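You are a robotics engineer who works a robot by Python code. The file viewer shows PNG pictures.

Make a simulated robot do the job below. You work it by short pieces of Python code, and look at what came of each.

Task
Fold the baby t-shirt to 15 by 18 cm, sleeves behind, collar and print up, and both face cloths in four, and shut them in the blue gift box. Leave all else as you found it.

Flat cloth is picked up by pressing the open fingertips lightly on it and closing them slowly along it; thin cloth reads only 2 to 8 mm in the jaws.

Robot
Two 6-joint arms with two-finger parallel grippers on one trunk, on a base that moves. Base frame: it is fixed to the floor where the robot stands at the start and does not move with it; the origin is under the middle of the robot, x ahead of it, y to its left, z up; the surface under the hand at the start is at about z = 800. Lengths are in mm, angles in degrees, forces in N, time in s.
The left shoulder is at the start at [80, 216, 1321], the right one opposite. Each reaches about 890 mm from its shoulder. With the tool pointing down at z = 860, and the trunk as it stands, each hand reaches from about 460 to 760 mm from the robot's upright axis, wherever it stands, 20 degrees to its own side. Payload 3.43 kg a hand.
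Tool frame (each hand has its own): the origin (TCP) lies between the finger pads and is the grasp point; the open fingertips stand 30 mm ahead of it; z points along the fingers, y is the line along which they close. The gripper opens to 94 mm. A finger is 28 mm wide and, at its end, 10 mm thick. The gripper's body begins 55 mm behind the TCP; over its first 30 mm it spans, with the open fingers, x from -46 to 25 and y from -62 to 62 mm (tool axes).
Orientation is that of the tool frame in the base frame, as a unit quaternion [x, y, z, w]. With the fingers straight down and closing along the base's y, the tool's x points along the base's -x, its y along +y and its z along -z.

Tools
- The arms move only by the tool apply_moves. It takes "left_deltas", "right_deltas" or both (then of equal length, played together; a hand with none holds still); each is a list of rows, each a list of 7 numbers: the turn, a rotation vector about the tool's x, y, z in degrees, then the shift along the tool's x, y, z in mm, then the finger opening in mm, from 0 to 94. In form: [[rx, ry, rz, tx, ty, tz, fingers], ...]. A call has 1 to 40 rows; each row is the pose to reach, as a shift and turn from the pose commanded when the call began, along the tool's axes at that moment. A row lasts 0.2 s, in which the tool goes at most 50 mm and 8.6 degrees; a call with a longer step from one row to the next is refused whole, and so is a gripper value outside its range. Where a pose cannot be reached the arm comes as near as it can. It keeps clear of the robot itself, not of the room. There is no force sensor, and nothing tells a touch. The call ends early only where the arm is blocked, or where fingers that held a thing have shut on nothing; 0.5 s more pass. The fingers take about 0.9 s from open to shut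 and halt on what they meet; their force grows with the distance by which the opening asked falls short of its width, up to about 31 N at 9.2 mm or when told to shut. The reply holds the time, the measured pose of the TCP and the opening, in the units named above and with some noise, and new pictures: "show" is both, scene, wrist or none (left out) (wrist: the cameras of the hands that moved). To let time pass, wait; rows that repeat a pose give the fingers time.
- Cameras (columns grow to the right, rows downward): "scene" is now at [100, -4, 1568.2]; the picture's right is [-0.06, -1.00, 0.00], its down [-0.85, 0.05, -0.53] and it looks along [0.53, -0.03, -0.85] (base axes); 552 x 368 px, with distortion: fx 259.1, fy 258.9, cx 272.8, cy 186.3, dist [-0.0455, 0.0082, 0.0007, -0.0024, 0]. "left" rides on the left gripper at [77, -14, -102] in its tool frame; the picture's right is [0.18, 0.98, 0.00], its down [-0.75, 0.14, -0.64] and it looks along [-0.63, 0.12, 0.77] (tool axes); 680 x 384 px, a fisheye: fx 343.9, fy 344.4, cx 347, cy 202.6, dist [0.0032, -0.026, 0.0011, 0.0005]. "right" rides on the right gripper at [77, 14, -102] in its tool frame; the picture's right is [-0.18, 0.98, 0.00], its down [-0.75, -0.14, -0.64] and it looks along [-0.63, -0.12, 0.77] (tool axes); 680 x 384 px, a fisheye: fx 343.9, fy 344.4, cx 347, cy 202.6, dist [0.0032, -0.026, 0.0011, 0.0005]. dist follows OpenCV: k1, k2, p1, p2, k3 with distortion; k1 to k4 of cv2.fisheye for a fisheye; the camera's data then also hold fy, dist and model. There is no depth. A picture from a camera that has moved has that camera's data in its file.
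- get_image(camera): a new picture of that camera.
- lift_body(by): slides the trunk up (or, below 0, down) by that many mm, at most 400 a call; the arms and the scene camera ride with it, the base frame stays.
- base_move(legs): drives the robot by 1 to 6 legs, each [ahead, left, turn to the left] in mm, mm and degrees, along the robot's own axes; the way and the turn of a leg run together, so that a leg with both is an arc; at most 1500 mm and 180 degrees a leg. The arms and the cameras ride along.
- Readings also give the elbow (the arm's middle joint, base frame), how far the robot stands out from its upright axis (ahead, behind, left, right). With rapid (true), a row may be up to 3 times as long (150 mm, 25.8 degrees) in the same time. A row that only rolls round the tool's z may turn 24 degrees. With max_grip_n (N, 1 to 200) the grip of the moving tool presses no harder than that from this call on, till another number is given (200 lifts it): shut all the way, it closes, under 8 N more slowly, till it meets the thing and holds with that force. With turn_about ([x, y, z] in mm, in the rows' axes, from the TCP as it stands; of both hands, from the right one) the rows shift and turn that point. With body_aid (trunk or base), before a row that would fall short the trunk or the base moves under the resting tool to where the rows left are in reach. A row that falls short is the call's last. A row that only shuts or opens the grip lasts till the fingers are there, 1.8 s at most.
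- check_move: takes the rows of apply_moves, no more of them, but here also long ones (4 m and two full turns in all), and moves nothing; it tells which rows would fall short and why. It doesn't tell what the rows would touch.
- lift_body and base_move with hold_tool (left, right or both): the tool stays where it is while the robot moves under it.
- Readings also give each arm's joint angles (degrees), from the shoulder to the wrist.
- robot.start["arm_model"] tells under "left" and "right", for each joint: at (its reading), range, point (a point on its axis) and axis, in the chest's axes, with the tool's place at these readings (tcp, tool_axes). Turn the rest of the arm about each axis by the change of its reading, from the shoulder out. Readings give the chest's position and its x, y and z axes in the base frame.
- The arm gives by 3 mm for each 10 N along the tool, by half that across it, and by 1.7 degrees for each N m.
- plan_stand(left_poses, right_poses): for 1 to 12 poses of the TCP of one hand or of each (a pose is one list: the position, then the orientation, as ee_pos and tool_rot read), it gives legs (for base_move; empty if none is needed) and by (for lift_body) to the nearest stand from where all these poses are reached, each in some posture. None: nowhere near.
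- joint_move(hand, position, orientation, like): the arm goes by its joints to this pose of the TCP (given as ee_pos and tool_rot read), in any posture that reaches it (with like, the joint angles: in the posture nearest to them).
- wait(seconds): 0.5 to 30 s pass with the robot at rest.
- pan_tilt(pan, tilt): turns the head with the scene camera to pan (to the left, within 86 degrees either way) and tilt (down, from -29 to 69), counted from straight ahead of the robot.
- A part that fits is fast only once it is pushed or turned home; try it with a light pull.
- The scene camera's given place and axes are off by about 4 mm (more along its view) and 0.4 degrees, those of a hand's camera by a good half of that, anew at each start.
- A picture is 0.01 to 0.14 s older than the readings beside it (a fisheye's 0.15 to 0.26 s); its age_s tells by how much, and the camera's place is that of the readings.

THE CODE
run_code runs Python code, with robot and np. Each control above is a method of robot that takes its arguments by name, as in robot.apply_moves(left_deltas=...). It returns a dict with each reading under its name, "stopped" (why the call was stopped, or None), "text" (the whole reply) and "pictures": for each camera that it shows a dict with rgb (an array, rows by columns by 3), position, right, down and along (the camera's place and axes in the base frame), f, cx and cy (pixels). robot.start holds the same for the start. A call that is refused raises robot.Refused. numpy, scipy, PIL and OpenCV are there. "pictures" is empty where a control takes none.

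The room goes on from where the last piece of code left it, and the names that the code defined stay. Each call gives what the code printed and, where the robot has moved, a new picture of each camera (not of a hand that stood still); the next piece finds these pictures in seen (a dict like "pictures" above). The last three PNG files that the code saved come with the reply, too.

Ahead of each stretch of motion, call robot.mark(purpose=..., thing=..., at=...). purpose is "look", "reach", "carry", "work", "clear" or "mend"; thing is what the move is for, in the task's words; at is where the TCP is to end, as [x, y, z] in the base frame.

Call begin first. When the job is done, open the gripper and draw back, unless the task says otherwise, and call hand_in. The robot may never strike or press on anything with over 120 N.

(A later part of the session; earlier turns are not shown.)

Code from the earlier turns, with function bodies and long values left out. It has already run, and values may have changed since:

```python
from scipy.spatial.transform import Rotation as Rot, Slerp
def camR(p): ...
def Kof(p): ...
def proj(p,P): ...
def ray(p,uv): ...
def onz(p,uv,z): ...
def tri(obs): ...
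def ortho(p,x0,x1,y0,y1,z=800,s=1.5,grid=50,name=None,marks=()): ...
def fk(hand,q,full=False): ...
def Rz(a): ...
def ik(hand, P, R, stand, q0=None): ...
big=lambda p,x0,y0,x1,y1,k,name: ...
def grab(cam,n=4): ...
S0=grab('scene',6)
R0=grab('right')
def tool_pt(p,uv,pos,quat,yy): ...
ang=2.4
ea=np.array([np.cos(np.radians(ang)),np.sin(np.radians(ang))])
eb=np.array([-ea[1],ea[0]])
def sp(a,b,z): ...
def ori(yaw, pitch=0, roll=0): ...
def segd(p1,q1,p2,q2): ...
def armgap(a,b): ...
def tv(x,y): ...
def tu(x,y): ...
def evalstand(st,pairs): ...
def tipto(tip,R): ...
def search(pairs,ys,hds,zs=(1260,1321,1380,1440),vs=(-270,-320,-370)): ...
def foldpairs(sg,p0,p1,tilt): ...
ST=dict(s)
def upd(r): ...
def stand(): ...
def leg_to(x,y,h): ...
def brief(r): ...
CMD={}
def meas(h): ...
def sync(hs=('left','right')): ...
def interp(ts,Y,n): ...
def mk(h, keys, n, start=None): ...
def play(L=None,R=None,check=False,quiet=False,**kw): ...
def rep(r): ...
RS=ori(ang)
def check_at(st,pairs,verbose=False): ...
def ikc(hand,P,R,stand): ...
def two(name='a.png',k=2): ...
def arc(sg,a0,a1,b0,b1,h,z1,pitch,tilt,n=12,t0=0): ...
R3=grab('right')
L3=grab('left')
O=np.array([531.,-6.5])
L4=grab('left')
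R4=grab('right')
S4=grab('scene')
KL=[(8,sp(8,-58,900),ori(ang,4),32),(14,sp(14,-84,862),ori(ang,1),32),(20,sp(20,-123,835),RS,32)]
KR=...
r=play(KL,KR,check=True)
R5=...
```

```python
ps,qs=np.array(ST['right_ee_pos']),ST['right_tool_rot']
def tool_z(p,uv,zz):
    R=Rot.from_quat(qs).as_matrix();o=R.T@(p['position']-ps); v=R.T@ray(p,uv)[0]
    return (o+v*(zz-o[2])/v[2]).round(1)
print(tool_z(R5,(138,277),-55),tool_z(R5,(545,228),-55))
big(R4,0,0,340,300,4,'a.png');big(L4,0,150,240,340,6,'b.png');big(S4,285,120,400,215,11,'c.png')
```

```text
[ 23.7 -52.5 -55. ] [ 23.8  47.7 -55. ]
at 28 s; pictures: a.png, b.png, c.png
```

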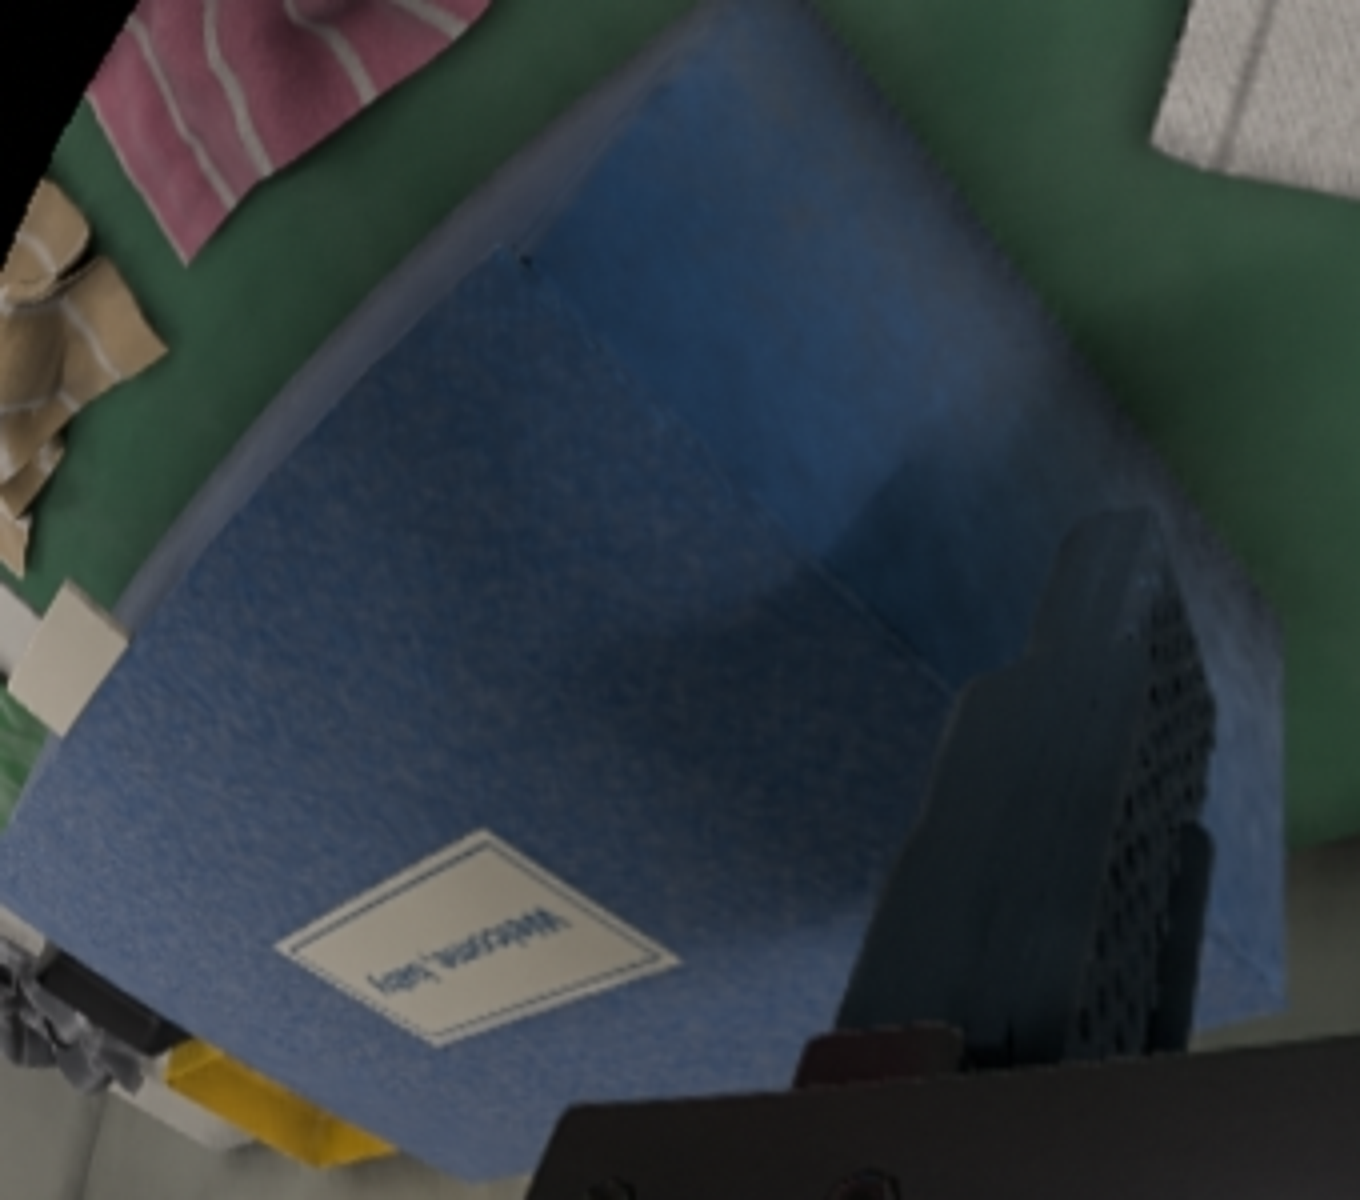

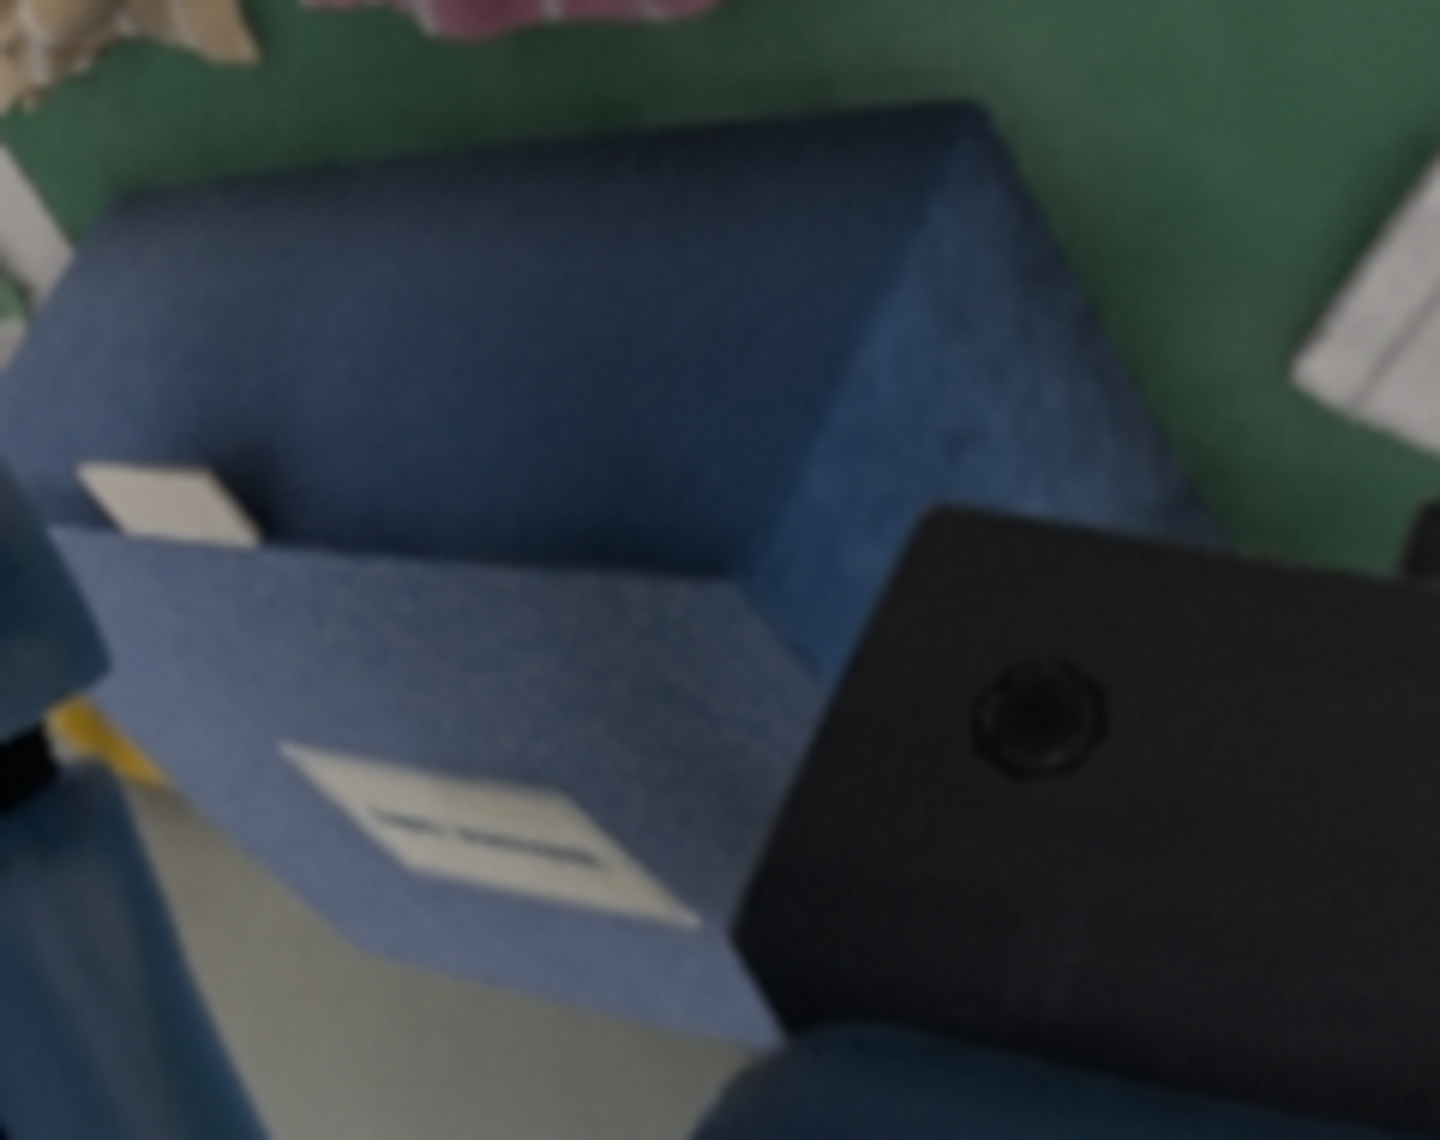

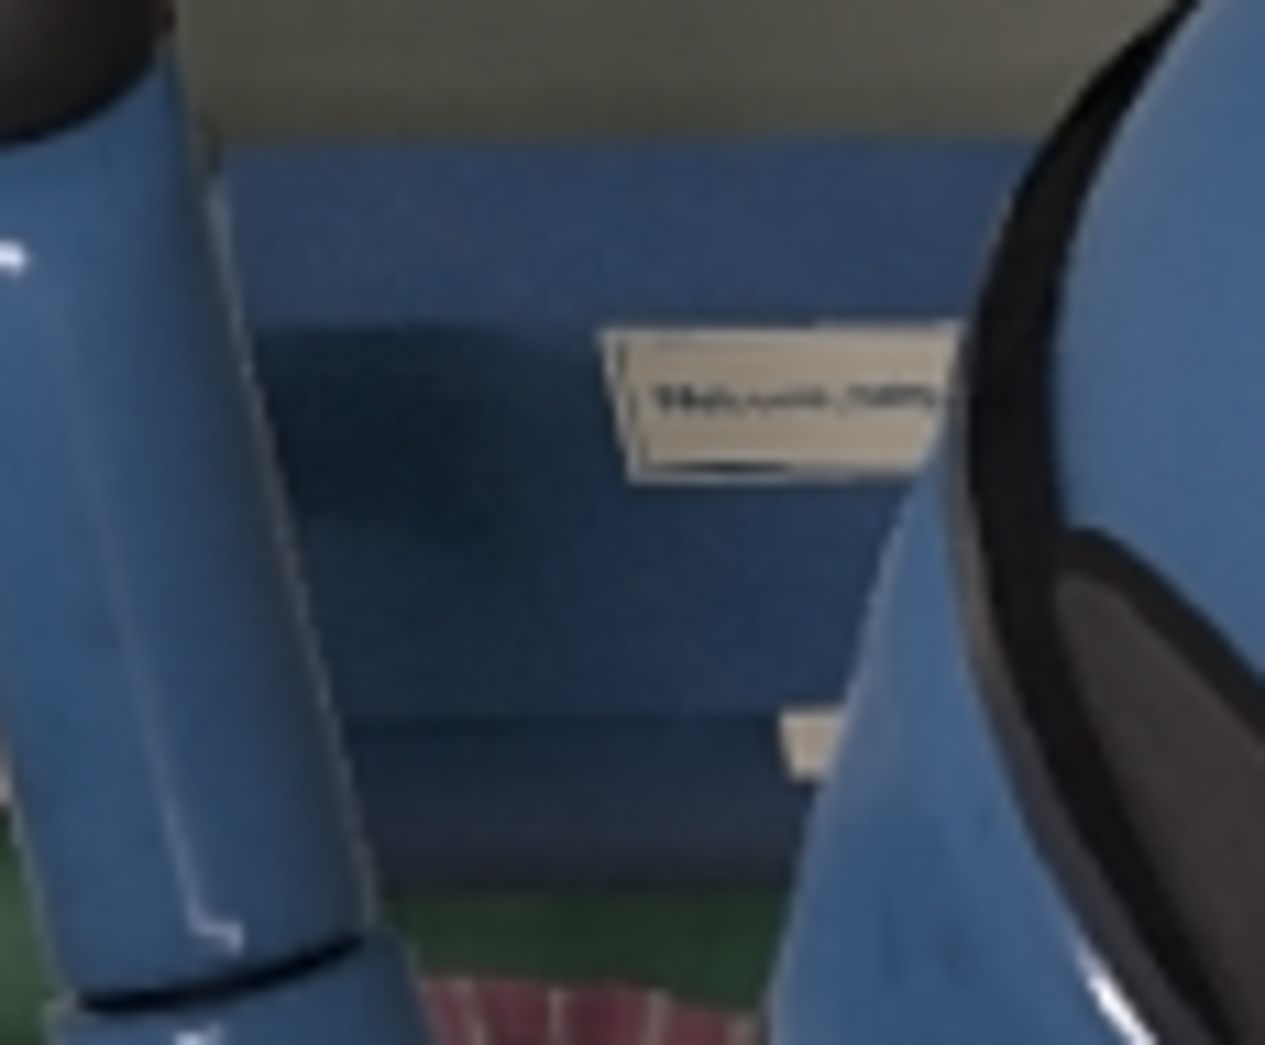

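```python
fR=lambda u,v:(R4,(u/4-.5,v/4-.5)); fL=lambda u,v:(L4,(u/6-.5,150+v/6-.5)); fS=lambda u,v:(S4,(285+u/11-.5,120+v/11-.5)); f0=lambda u,v:(S0,(300+u/10-.5,55+v/10-.5))
pts={'lidFL':[fR(503,240),fL(735,577),(R5,(27,184))],
'lidBL':[fR(1288,1013),f0(148,345)],
'lidBR':[fR(470,1182),fL(360,948),f0(925,205)],
'tabFL':[fR(68,580),fL(208,467),fS(793,778),f0(783,716)],
'tabFR':[fR(8,690),fL(76,464),f0(932,676)],
'tabBL':[fR(130,636),fL(263,543),fS(778,712),f0(757,668)],
'labFL':[fR(484,828),fL(562,792),fS(630,484)],
'labFR':[fR(274,946),fL(276,742),f0(852,474)],
'botFL':[fL(982,98),(R5,(185,53)),(R0,(361,237))],
'botFR':[fL(118,195),f0(1090,785)]}
BX={}
for k,o in pts.items():
    X,e=tri(o);BX[k]=X;print(k,X.round(1),'u,v',round(tu(*X[:2])),round(tv(*X[:2])),[list(a) for a in np.array(e).tolist()])
print(onz(S0,[f0(1240,568)[1]],BX['labFL'][2]))
```

```text
lidFL [ 730.2 -267.9  919.2] u,v 521 272 [[3.2, -0.1], [-1.1, -0.1], [-2.1, -0.9]]
lidBL [ 934.2 -214.8  928.2] u,v 513 483 [[2.6, -0.0], [0.6, 0.1]]
lidBR [1027.3 -555.3  917.9] u,v 866 500 [[0.9, 0.1], [-1.1, -0.4], [-0.3, -0.0]]
tabFL [ 741.  -412.8  916.3] u,v 665 252 [[1.1, -4.0], [-1.7, -1.5], [-0.1, -0.7], [-0.1, -0.7]]
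tabFR [ 755.7 -471.4  918.2] u,v 725 253 [[0.7, -2.0], [-0.9, -0.3], [-0.1, -0.5]]
tabBL [ 760.5 -407.   918.8] u,v 663 272 [[1.1, -1.4], [-1.9, -1.3], [-0.1, -0.4], [-0.3, -0.3]]
labFL [ 834.6 -358.1  921. ] u,v 631 355 [[0.7, -2.1], [-1.1, 0.0], [-0.1, -0.4]]
labFR [ 861.3 -472.2  920.6] u,v 749 356 [[0.4, -1.6], [-1.0, -0.4], [-0.3, -0.5]]
botFL [ 734.  -267.7  803. ] u,v 522 276 [[-0.4, -0.2], [0.9, -0.2], [0.1, 0.3]]
botFR [ 815.  -605.7  796.5] u,v 869 282 [[-0.4, -2.0], [-0.3, -0.8]]
[[ 801.20018564 -604.14231983  921.01223902]]
at 28 s; pictures: none, as the robot has not moved
```

```python
def pinch(p,R,side,g0,z=801,t0=0,gend=4):
    # p: centre of open jaws; side=+1: hand slides along +tool y while shutting (that finger stays)
    d=R[:,1]*side; p=np.array([p[0],p[1],z],float); st=(g0-13)/4; tot=(g0-gend)/2
    return [(t0+1,p,R,g0-st),(t0+4,p+d*st*1.5,R,13),(t0+5,p+d*(st*1.5+(tot-st*1.5)*.45),R,0),(t0+7,p+d*tot,R,0)]
RR=ori(12)
pl=[556,-128.3];pr_=[777.5,-191]
KL=[(2,[*pl,825],RS,35),(5,[*pl,801],RS,35)];KR=[(3,[*pr_,822],RR,42),(5,[*pr_,801],RR,42)]
r=play(KL,KR,check=True)
if 'every row' in r['text']:
    play(KL,KR)
    robot.mark(purpose='work',thing='baby t-shirt',at=[773,-172,831])
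    play(pinch(pl,RS,1,35),pinch(pr_,RR,1,42))
    L5,R5=two('c.png')
    ortho(L5,490,690,-220,100,z=805,s=4,grid=20,name='a.png');ortho(R5,690,890,-260,100,z=805,s=4,grid=20,name='b.png')
```

```text
left max step 10.2 0.0 margins [0, 0, 0, 0, 0]
right max step 12.1 4.6 margins [11, 12, 13, 15, 16]
gap [65, 63, 62, 63, 63]
every row is in reach
t 29.4 stopped None chest z 1378.4
  left tip [ 556.1 -127.1  802.3] err [0.1 1.2 1.3] rot err 0.5 gap 34.7 [-56.3, 22.7, 0.0, 70.2, -0.1, -92.6, 9.3]
  right tip [ 776.  -189.3  802.7] err [-1.5  1.7  1.7] rot err 0.3 gap 41.8 [27.0, 9.3, 0.0, 89.2, 0.1, -98.7, 10.9]
["left joints allow a turn about the tool's z of: [180.0, -160.0]", "right joints allow a turn about the tool's z of: [160.0, -180.0]"]
t 36.1 stopped None chest z 1378.3
  left tip [ 555.4 -112.4  802.3] err [0.  0.4 1.3] rot err 0.5 gap 3.4 [-54.5, 22.2, 0.0, 71.0, 0.2, -92.8, 7.5]
  right tip [ 772.5 -171.6  802.6] err [-1.   0.9  1.6] rot err 0.2 gap 2.4 [24.4, 9.9, 0.0, 88.5, -0.1, -98.4, 13.4]
["left joints allow a turn about the tool's z of: [180.0, -160.0]", "right joints allow a turn about the tool's z of: [150.0, -180.0]"]
at 36 s; pictures: scene, right, left, c.png, a.png, b.png
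```

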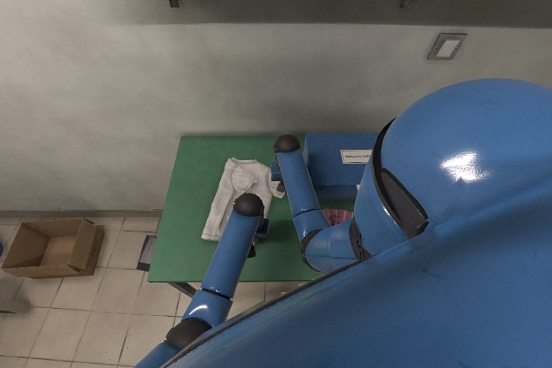

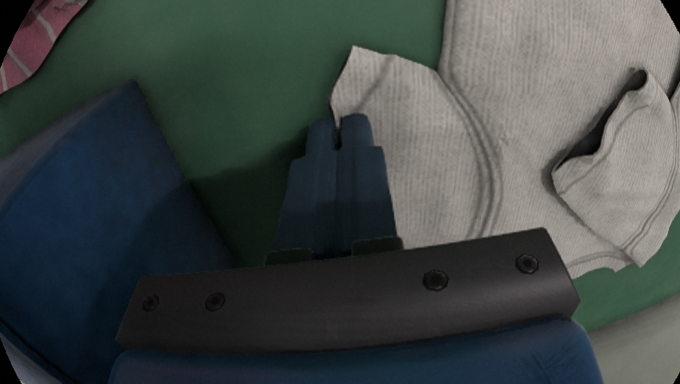

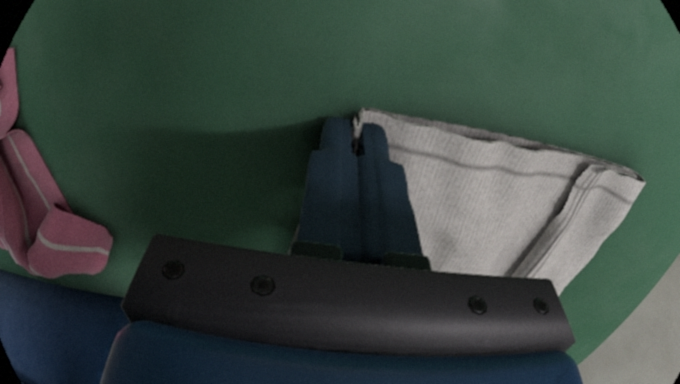

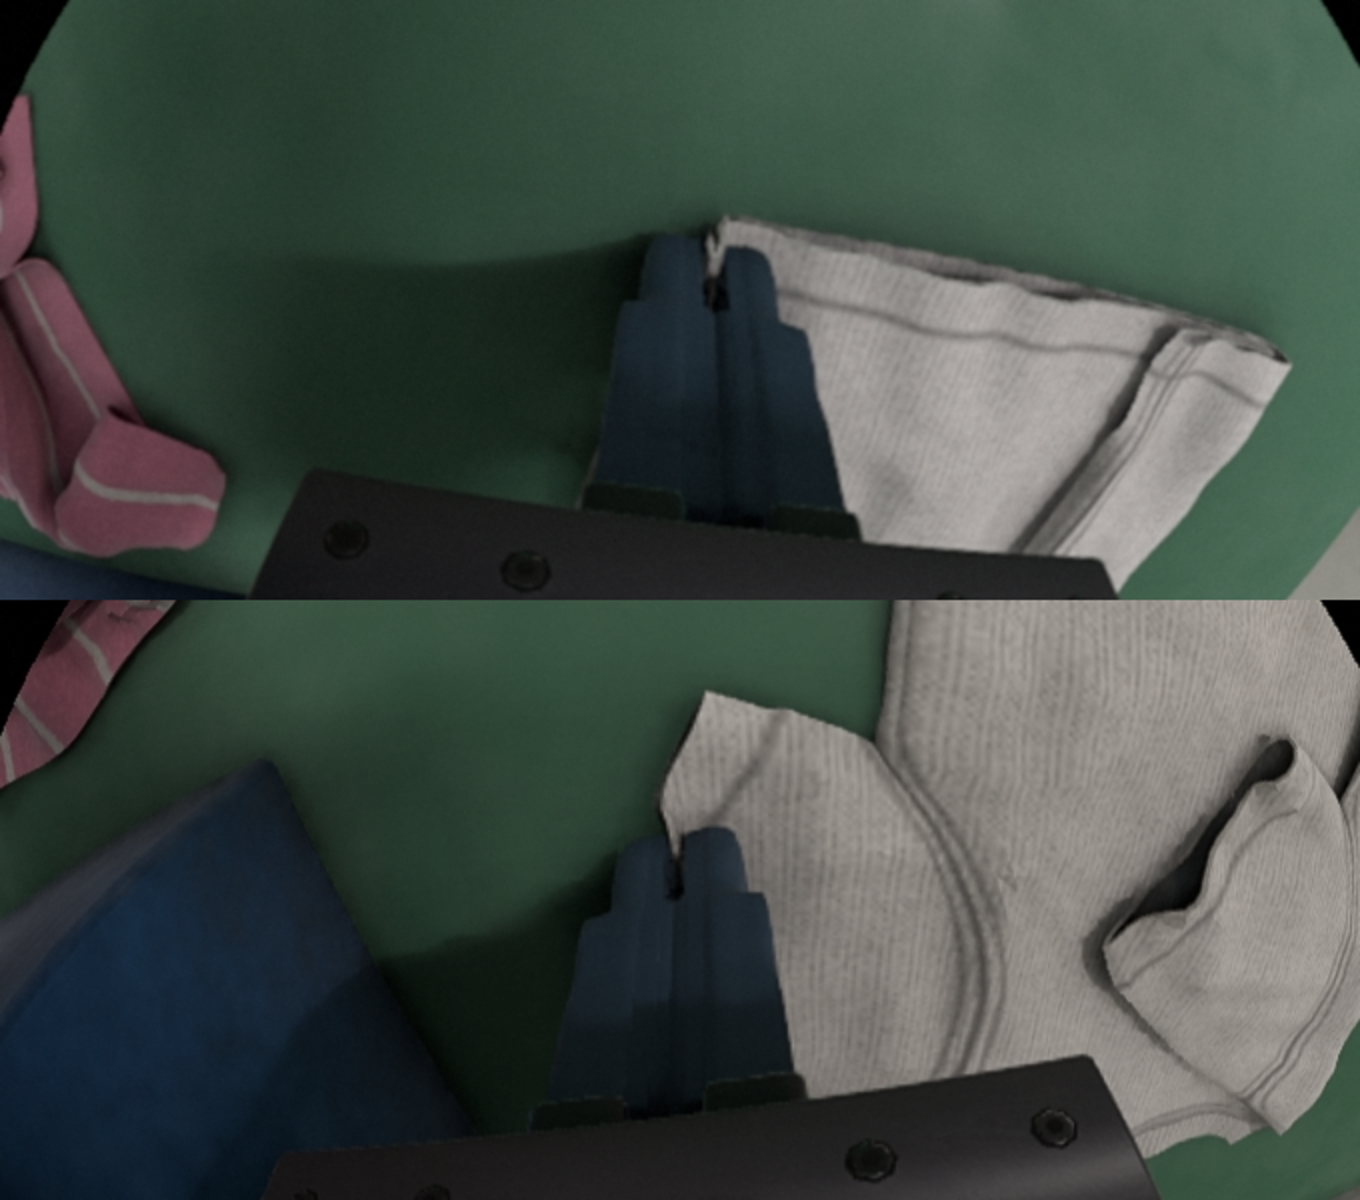

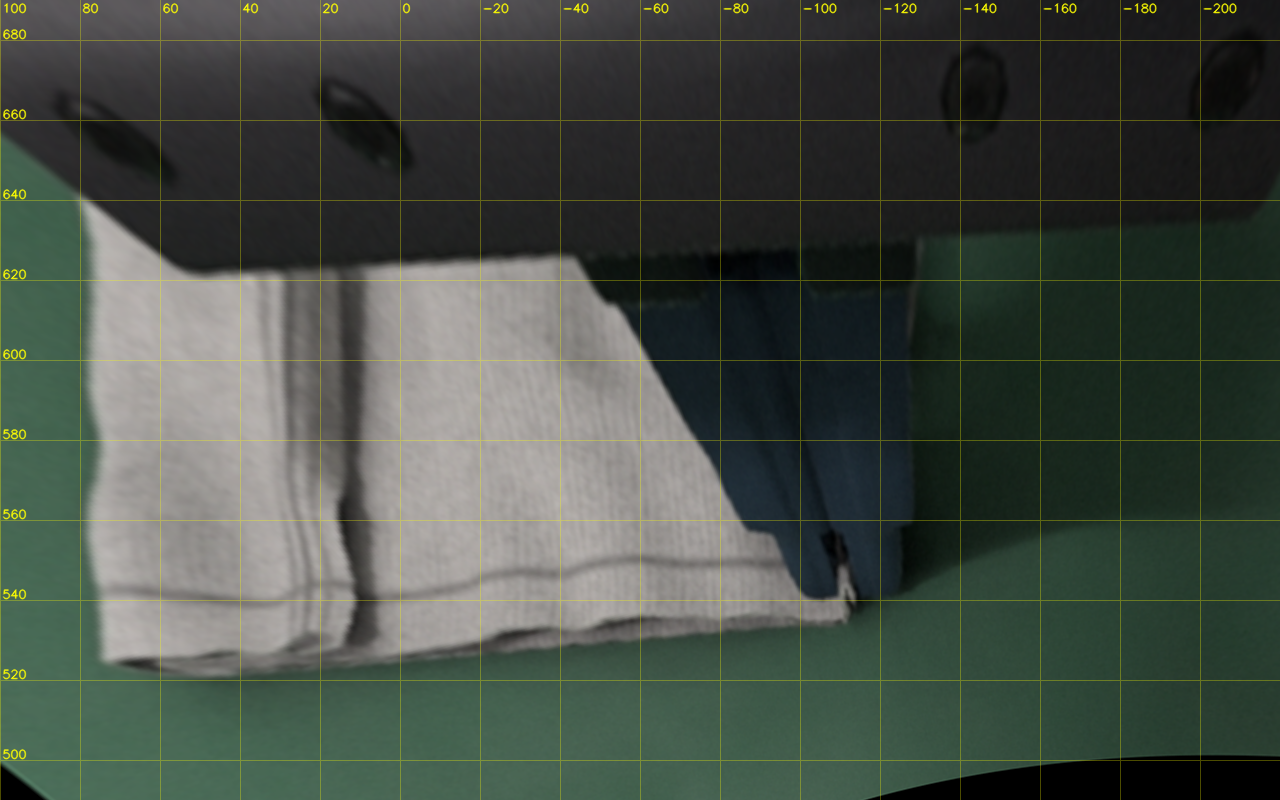

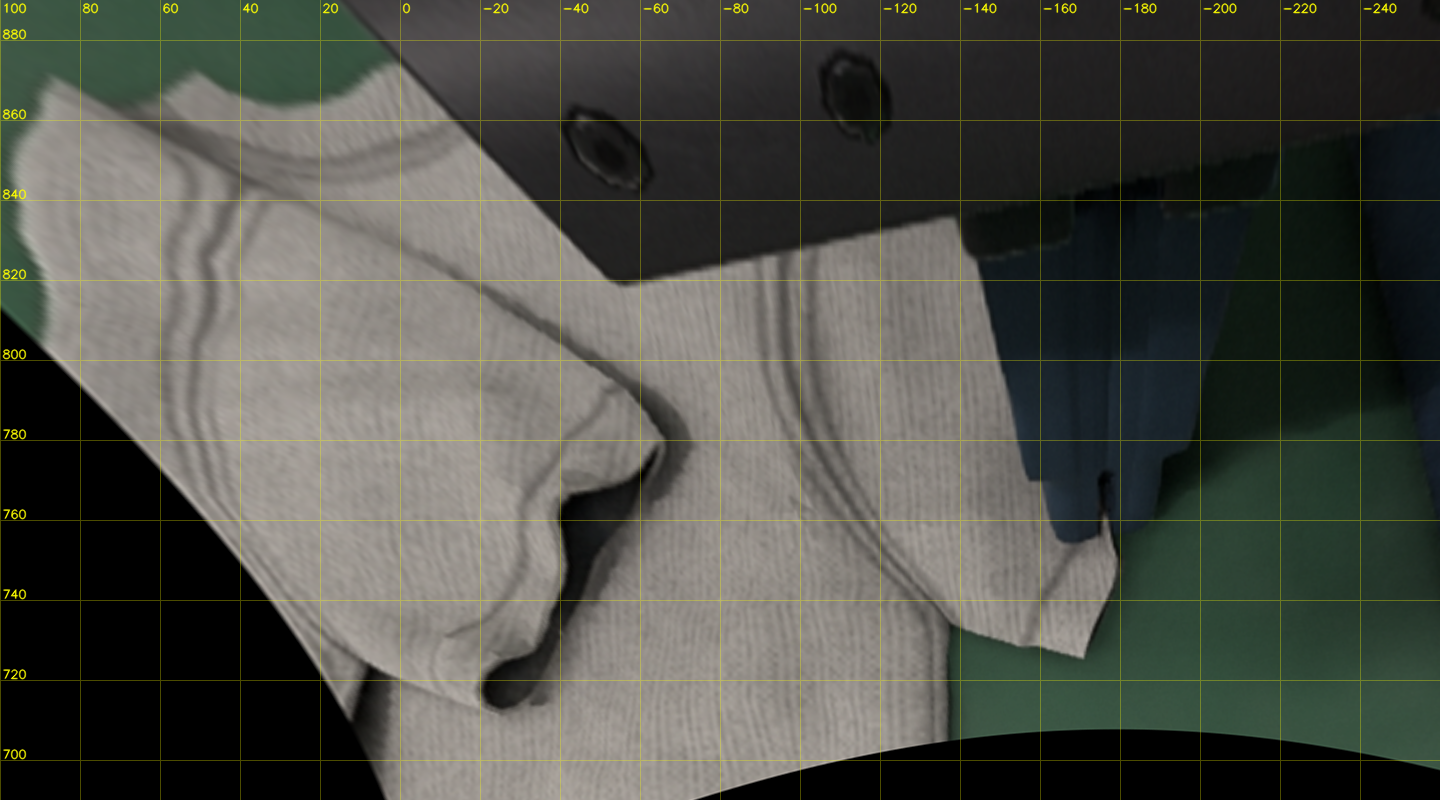

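```python
def ab(p): return ((p[:2]-O)@ea,(p[:2]-O)@eb)
def tipc(h): return CMD[h][0]+30*CMD[h][1][:,2]
def arc2(p0,p1,h,o0,o1,n=12,t0=0,fast=1.0):
    ks=[];p0=np.array(p0,float);p1=np.array(p1,float);o0=np.array(o0,float);o1=np.array(o1,float)
    for i in range(1,n+1):
        u=i/n;u=u*u*(3-2*u)*.6+u*.4;th=np.pi*u
        p=p0+(p1-p0)*(1-np.cos(th))/2;p[2]=p0[2]+(p1[2]-p0[2])*u+h*np.sin(th)
        o=o0+(o1-o0)*np.array([u,min(1,u*fast),u])
        ks.append((t0+i,p,ori(*o),0))
    return ks
print(ab(tipc('left')),ab(tipc('right')))
robot.mark(purpose='work',thing='baby t-shirt',at=[765,55,842])
KL=arc2(tipc('left'),sp(20,-31,813),30,(ang,0,0),(ang,0,-25));KR=arc2(tipc('right'),sp(236,37,817),78,(12,0,0),(-4,16,-25),fast=1.5)
r=play(KL,KR,check=True)
if 'every row' in r['text']:
    play(KL,KR);L5,R5=two('c.png')
    ortho(L5,490,690,-140,120,z=807,s=4,grid=20,name='a.png');ortho(R5,660,890,-140,120,z=809,s=4,grid=20,name='b.png')
```

```text
(np.float64(19.877616128255067), np.float64(-107.24005204927096)) (np.float64(235.38911331872518), np.float64(-175.92658609314748))
left max step 14.3 2.7 margins [2, 3, 4, 6, 9, 12, 14, 16, 17, 18, 18, 19]
right max step 37.2 3.9 margins [15, 13, 11, 9, 8, 8, 10, 12, 15, 15, 6, -1]
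gap [67, 67, 64, 58, 49, 37, 25, 18, 16, 19, 24, None]
every row is in reach
t 39.3 stopped None chest z 1378.3
  left tip [552.3 -35.2 812.7] err [ 0.   1.5 -0.3] rot err 0.3 gap 3.4 [-34.0, 24.2, 0.0, 65.6, 24.6, -95.3, -12.0]
  right tip [764.1  41.7 817.5] err [-1.2  1.4  0.5] rot err 0.1 gap 2.4 [-7.9, 48.0, 0.0, 22.5, -25.9, -85.5, 63.5]
["left joints allow a turn about the tool's z of: [160.0, -180.0]", "right joints allow a turn about the tool's z of: [100.0, -240.0]"]
at 39 s; pictures: scene, right, left, c.png, a.png, b.png
```

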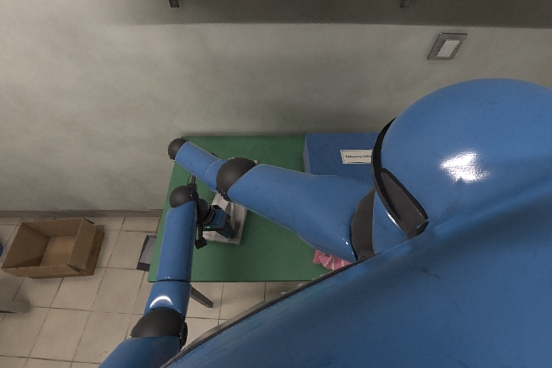

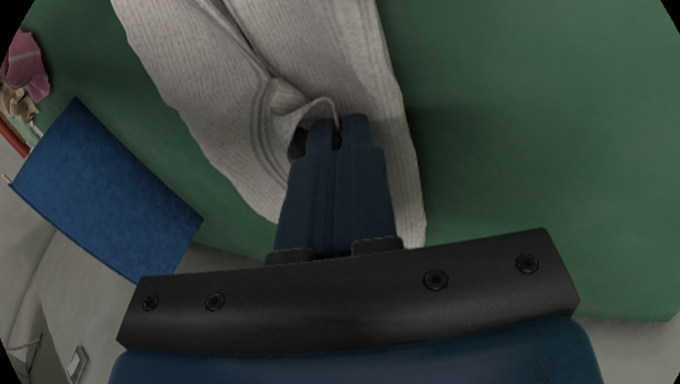

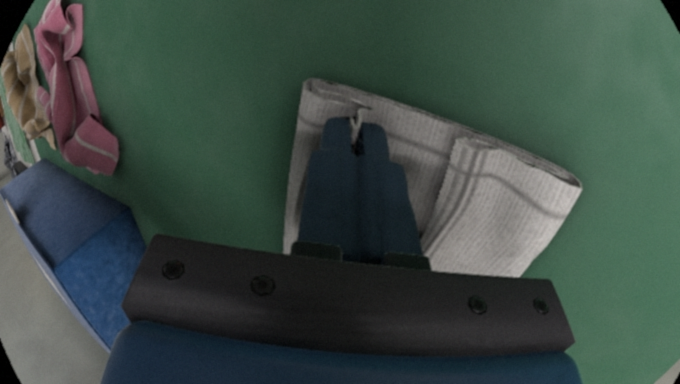

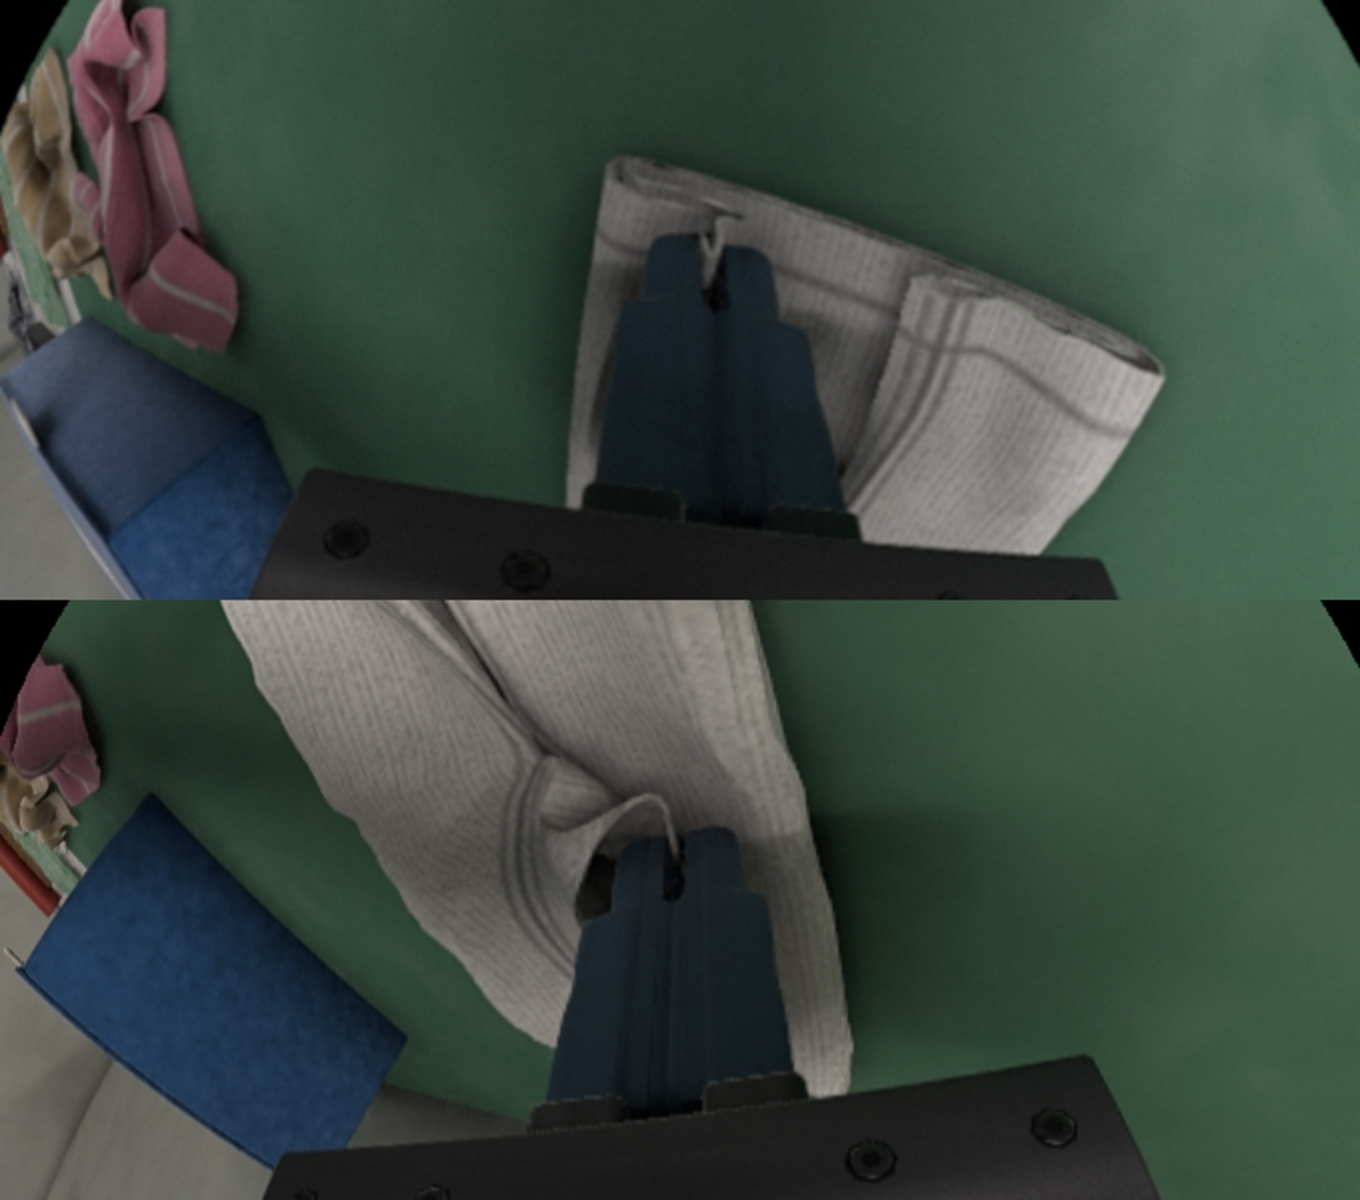

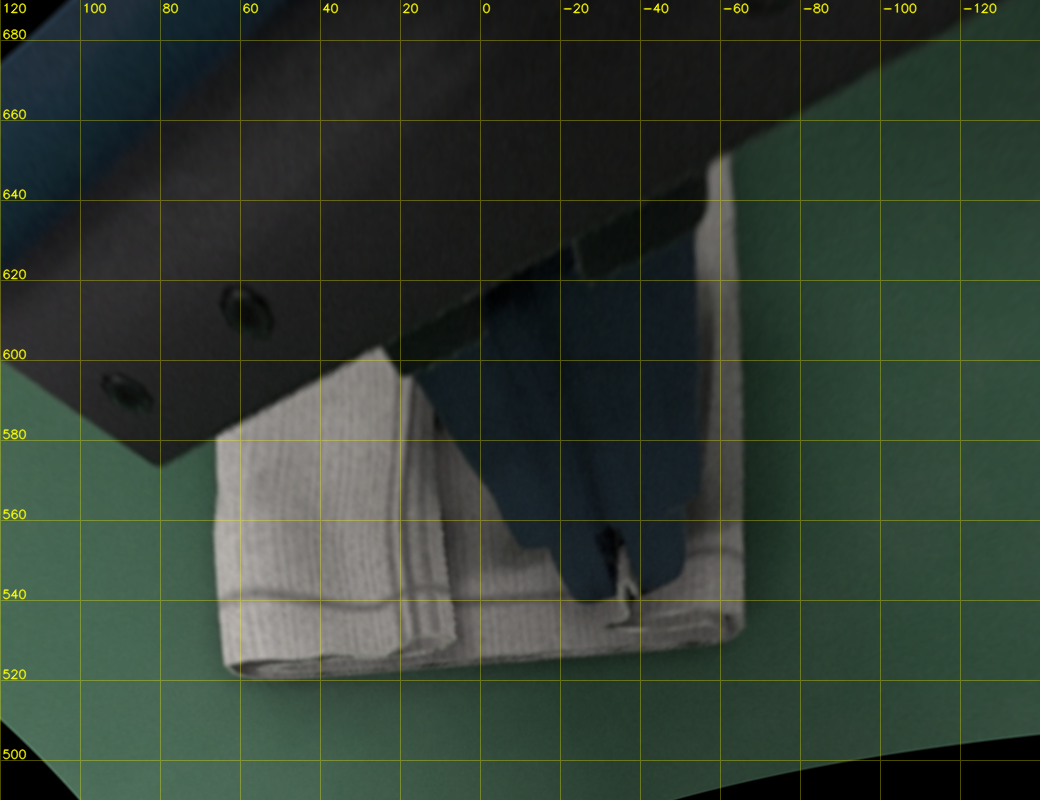

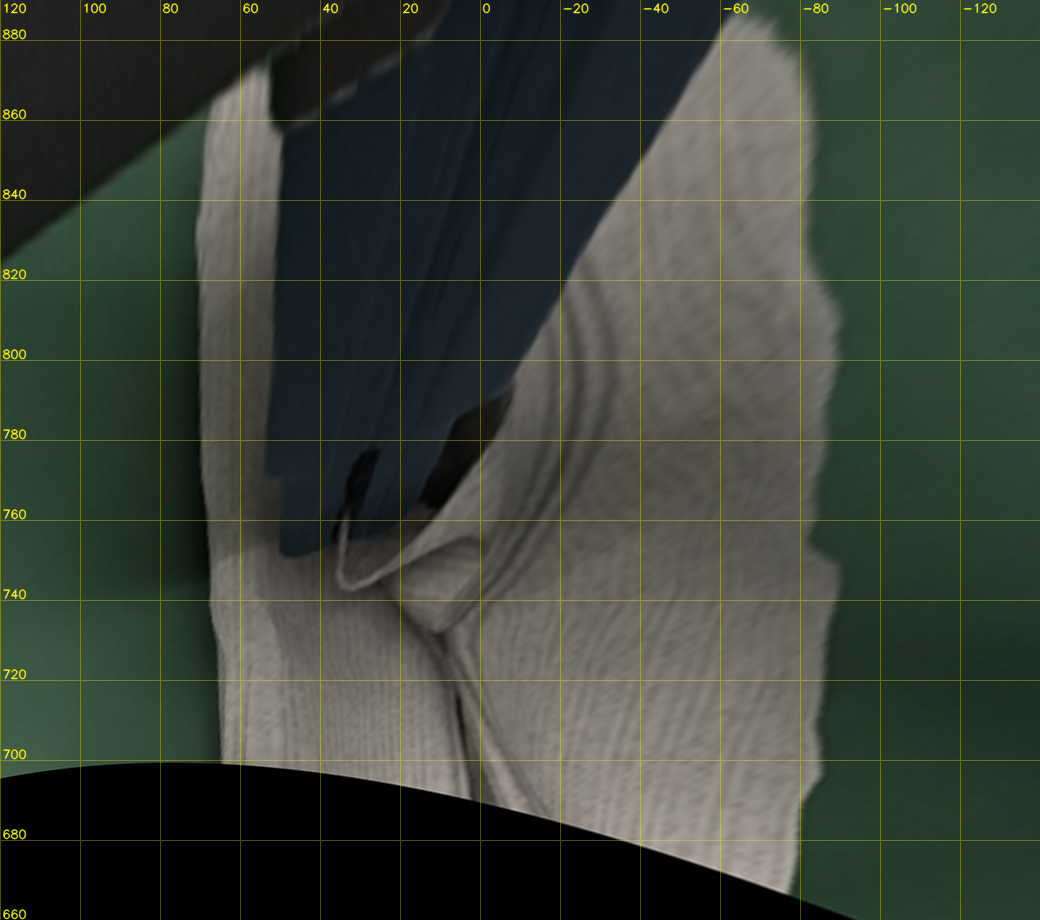

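```python
KL=[(3,sp(20,-48,815),ori(ang,0,-25),0),(4,sp(20,-48,815),ori(ang,0,-25),0),(6,sp(20,-44,816),ori(ang,0,-18),26),(8,sp(20,-30,815),ori(ang,0,-8),32),(11,sp(20,0,814),ori(ang,0,0),32),(16,sp(-5,30,890),ori(ang,4,0),32)]
KR=[(3,sp(236,35,818),ori(-4,16,-25),0),(4,sp(236,35,818),ori(-4,16,-24),0),(6,sp(237,39,820),ori(-3,14,-17),28),(8,sp(238,52,819),ori(-2,10,-7),36),(11,sp(240,80,817),ori(0,8,0),36),(16,sp(250,85,900),ori(ang,8,0),36)]
r=play(KL,KR,check=True)
if 'every row' in r['text']:
    play(KL,KR);L5=grab('left');R5=grab('right')
    ortho(L5,490,770,-140,120,z=807,s=4,grid=20,name='a.png');ortho(R5,690,910,-140,120,z=809,s=4,grid=20,name='b.png')
```

```text
left max step 24.9 5.1 margins [19, 19, 19, 19, 19, 17, 15, 14, 13, 13, 14, 15, 15, 11, 8, 7]
right max step 24.7 5.6 margins [0, 1, 1, 3, 7, 13, 18, 21, 22, 21, 20, 21, 25, 23, 20, 19]
gap [None, 28, 26, 23, 18, 13, 10, 10, 10, 11, 14, 21, 33, 47, 58, 63]
every row is in reach
t 42.9 stopped None chest z 1378.3
  left tip [524.4  25.  889.6] err [-0.3  1.8 -0.4] rot err 0.1 gap 32.3 [-37.6, 17.2, 0.0, 94.1, 0.8, -107.4, -9.3]
  right tip [776.9  90.5 900.3] err [-0.3  1.6  0.3] rot err 0.1 gap 36.2 [-1.8, 35.9, 0.0, 65.6, -6.1, -96.3, 48.1]
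["left joints allow a turn about the tool's z of: [160.0, -180.0]", "right joints allow a turn about the tool's z of: [120.0, -220.0]"]
at 43 s; pictures: scene, right, left, a.png, b.png
```

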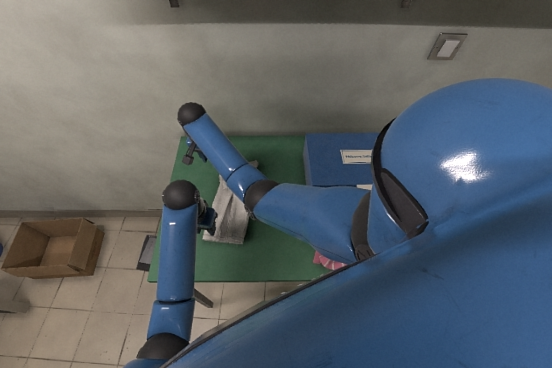

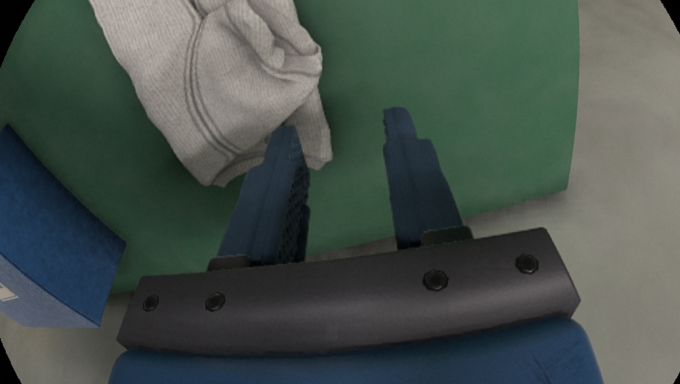

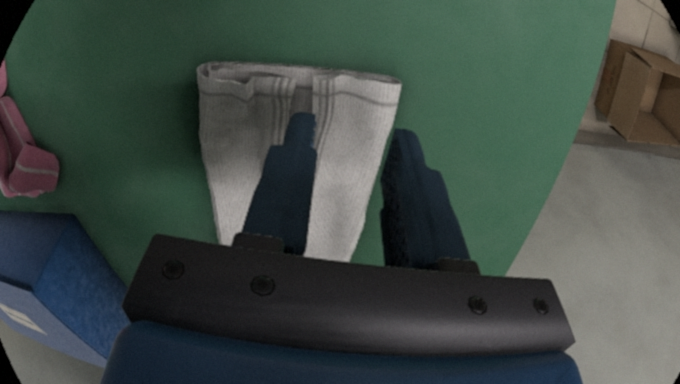

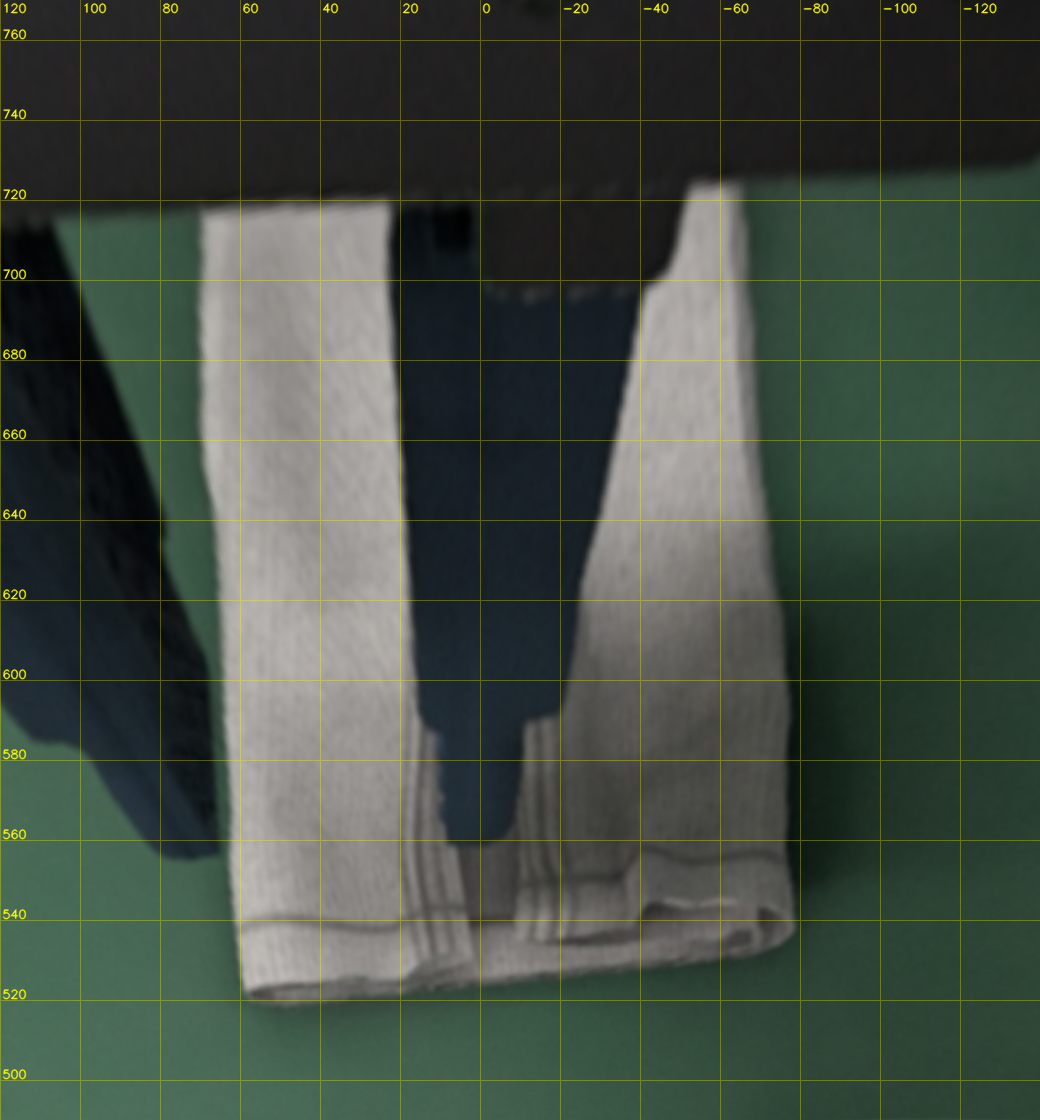

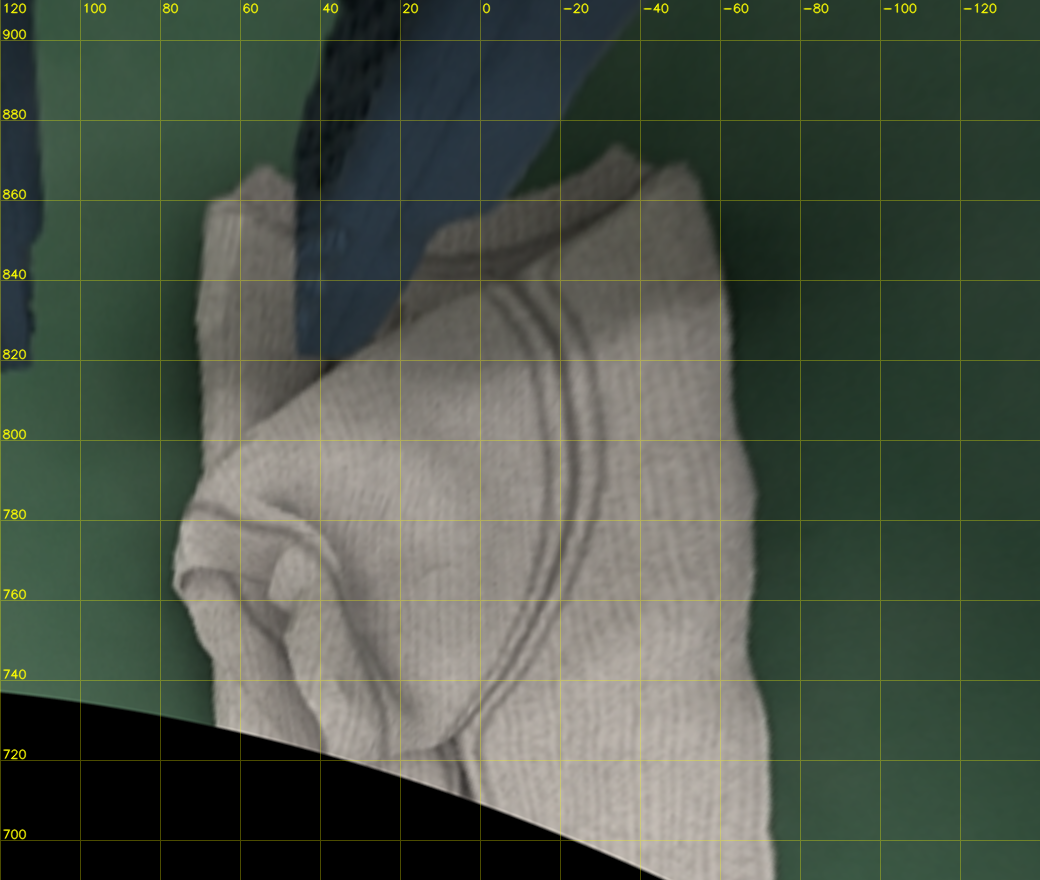

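```python
robot.mark(purpose='mend',thing='baby t-shirt',at=[770,-58,839])
RQ=ori(ang+90)
KL=[(8,[490,85,890],ori(ang,6),32)]
KR=[(12,[771,-24,835],RQ,84),(15,[771,-25,808.5],RQ,84),(20,[772,-56,808],RQ,84),(24,[772,-50,880],RQ,84)]
r=play(KL,KR,check=True)
```

```text
left max step 13.1 0.4 margins [7, 7, 7, 7, 7, 7, 7, 7, 7, 7, 7, 7, 7, 7, 7, 7, 7, 7, 7, 7, 7, 7, 7, 7]
right max step 24.8 11.2 margins [18, 18, 18, 17, 16, 16, 15, 15, 15, 15, 15, 16, 18, 20, 21, 21, 20, 20, 20, 19, 17, 13, 9, 7]
gap [67, 79, 95, 115, 136, 156, 173, 183, 189, 193, 196, 197, 197, 196, 196, 198, 202, 207, 211, 213, 213, 213, 212, 212]
every row is in reach
at 43 s; pictures: scene
```

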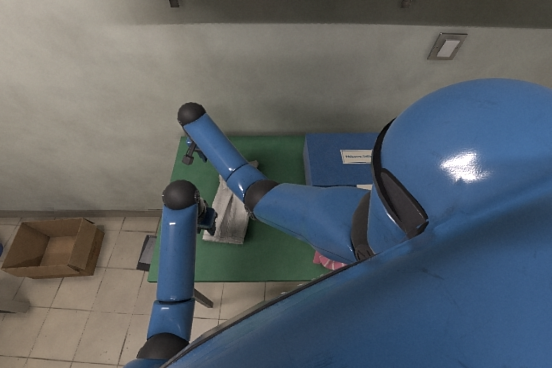

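```python
def steps(h,k,n):
    pp=[CMD[h]]+mk(h,k,n)[1]
    return max(np.linalg.norm(pp[i+1][0]-pp[i][0]) for i in range(n)),max(np.degrees(Rot.from_matrix(pp[i][1].T@pp[i+1][1]).magnitude()) for i in range(n))
def go(L=None,R=None,**kw):
    n=max(k[-1][0] for k in (L,R) if k)
    for h,k in(('left',L),('right',R)):
        if k:
            a,b=steps(h,k,n)
            if a>49.5 or b>8.5: raise RuntimeError(f'too fast {h} {a:.1f} {b:.1f}')
    a={h+'_deltas':mk(h,k,n)[0] for h,k in(('left',L),('right',R)) if k}
    c=robot.check_move(**a)
    if 'every row' not in c['text']:
        play(L,R,check=True);raise RuntimeError('short')
    return play(L,R,**kw)
KR=[(16,[771,-24,835],RQ,84),(19,[771,-25,808.5],RQ,84),(24,[772,-56,808],RQ,84),(28,[772,-25,885],RQ,84)]
go(KL,KR)
R6=grab('right');S6=grab('scene');L6=grab('left')
ortho(R6,600,910,-140,120,z=808,s=3.5,grid=20,name='a.png');ortho(S6,490,910,-140,120,z=808,s=2.5,grid=20,name='b.png');ortho(L6,490,910,-140,120,z=808,s=2.5,grid=20,name='c.png')
```

```text
t 48.9 stopped None chest z 1378.3
  left tip [489.8  86.3 889.6] err [-0.2  1.3 -0.4] rot err 0.1 gap 32.3 [-28.5, 13.5, 0.0, 99.3, 2.0, -107.0, -18.1]
  right tip [770.9 -23.4 885. ] err [-1.1  1.6  0. ] rot err 0.2 gap 84.3 [8.7, 24.3, 0.0, 82.6, -0.1, -106.9, -51.6]
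["left joints allow a turn about the tool's z of: [150.0, -190.0]", "right joints allow a turn about the tool's z of: [220.0, -120.0]"]
at 49 s; pictures: scene, right, left, a.png, b.png, c.png
```

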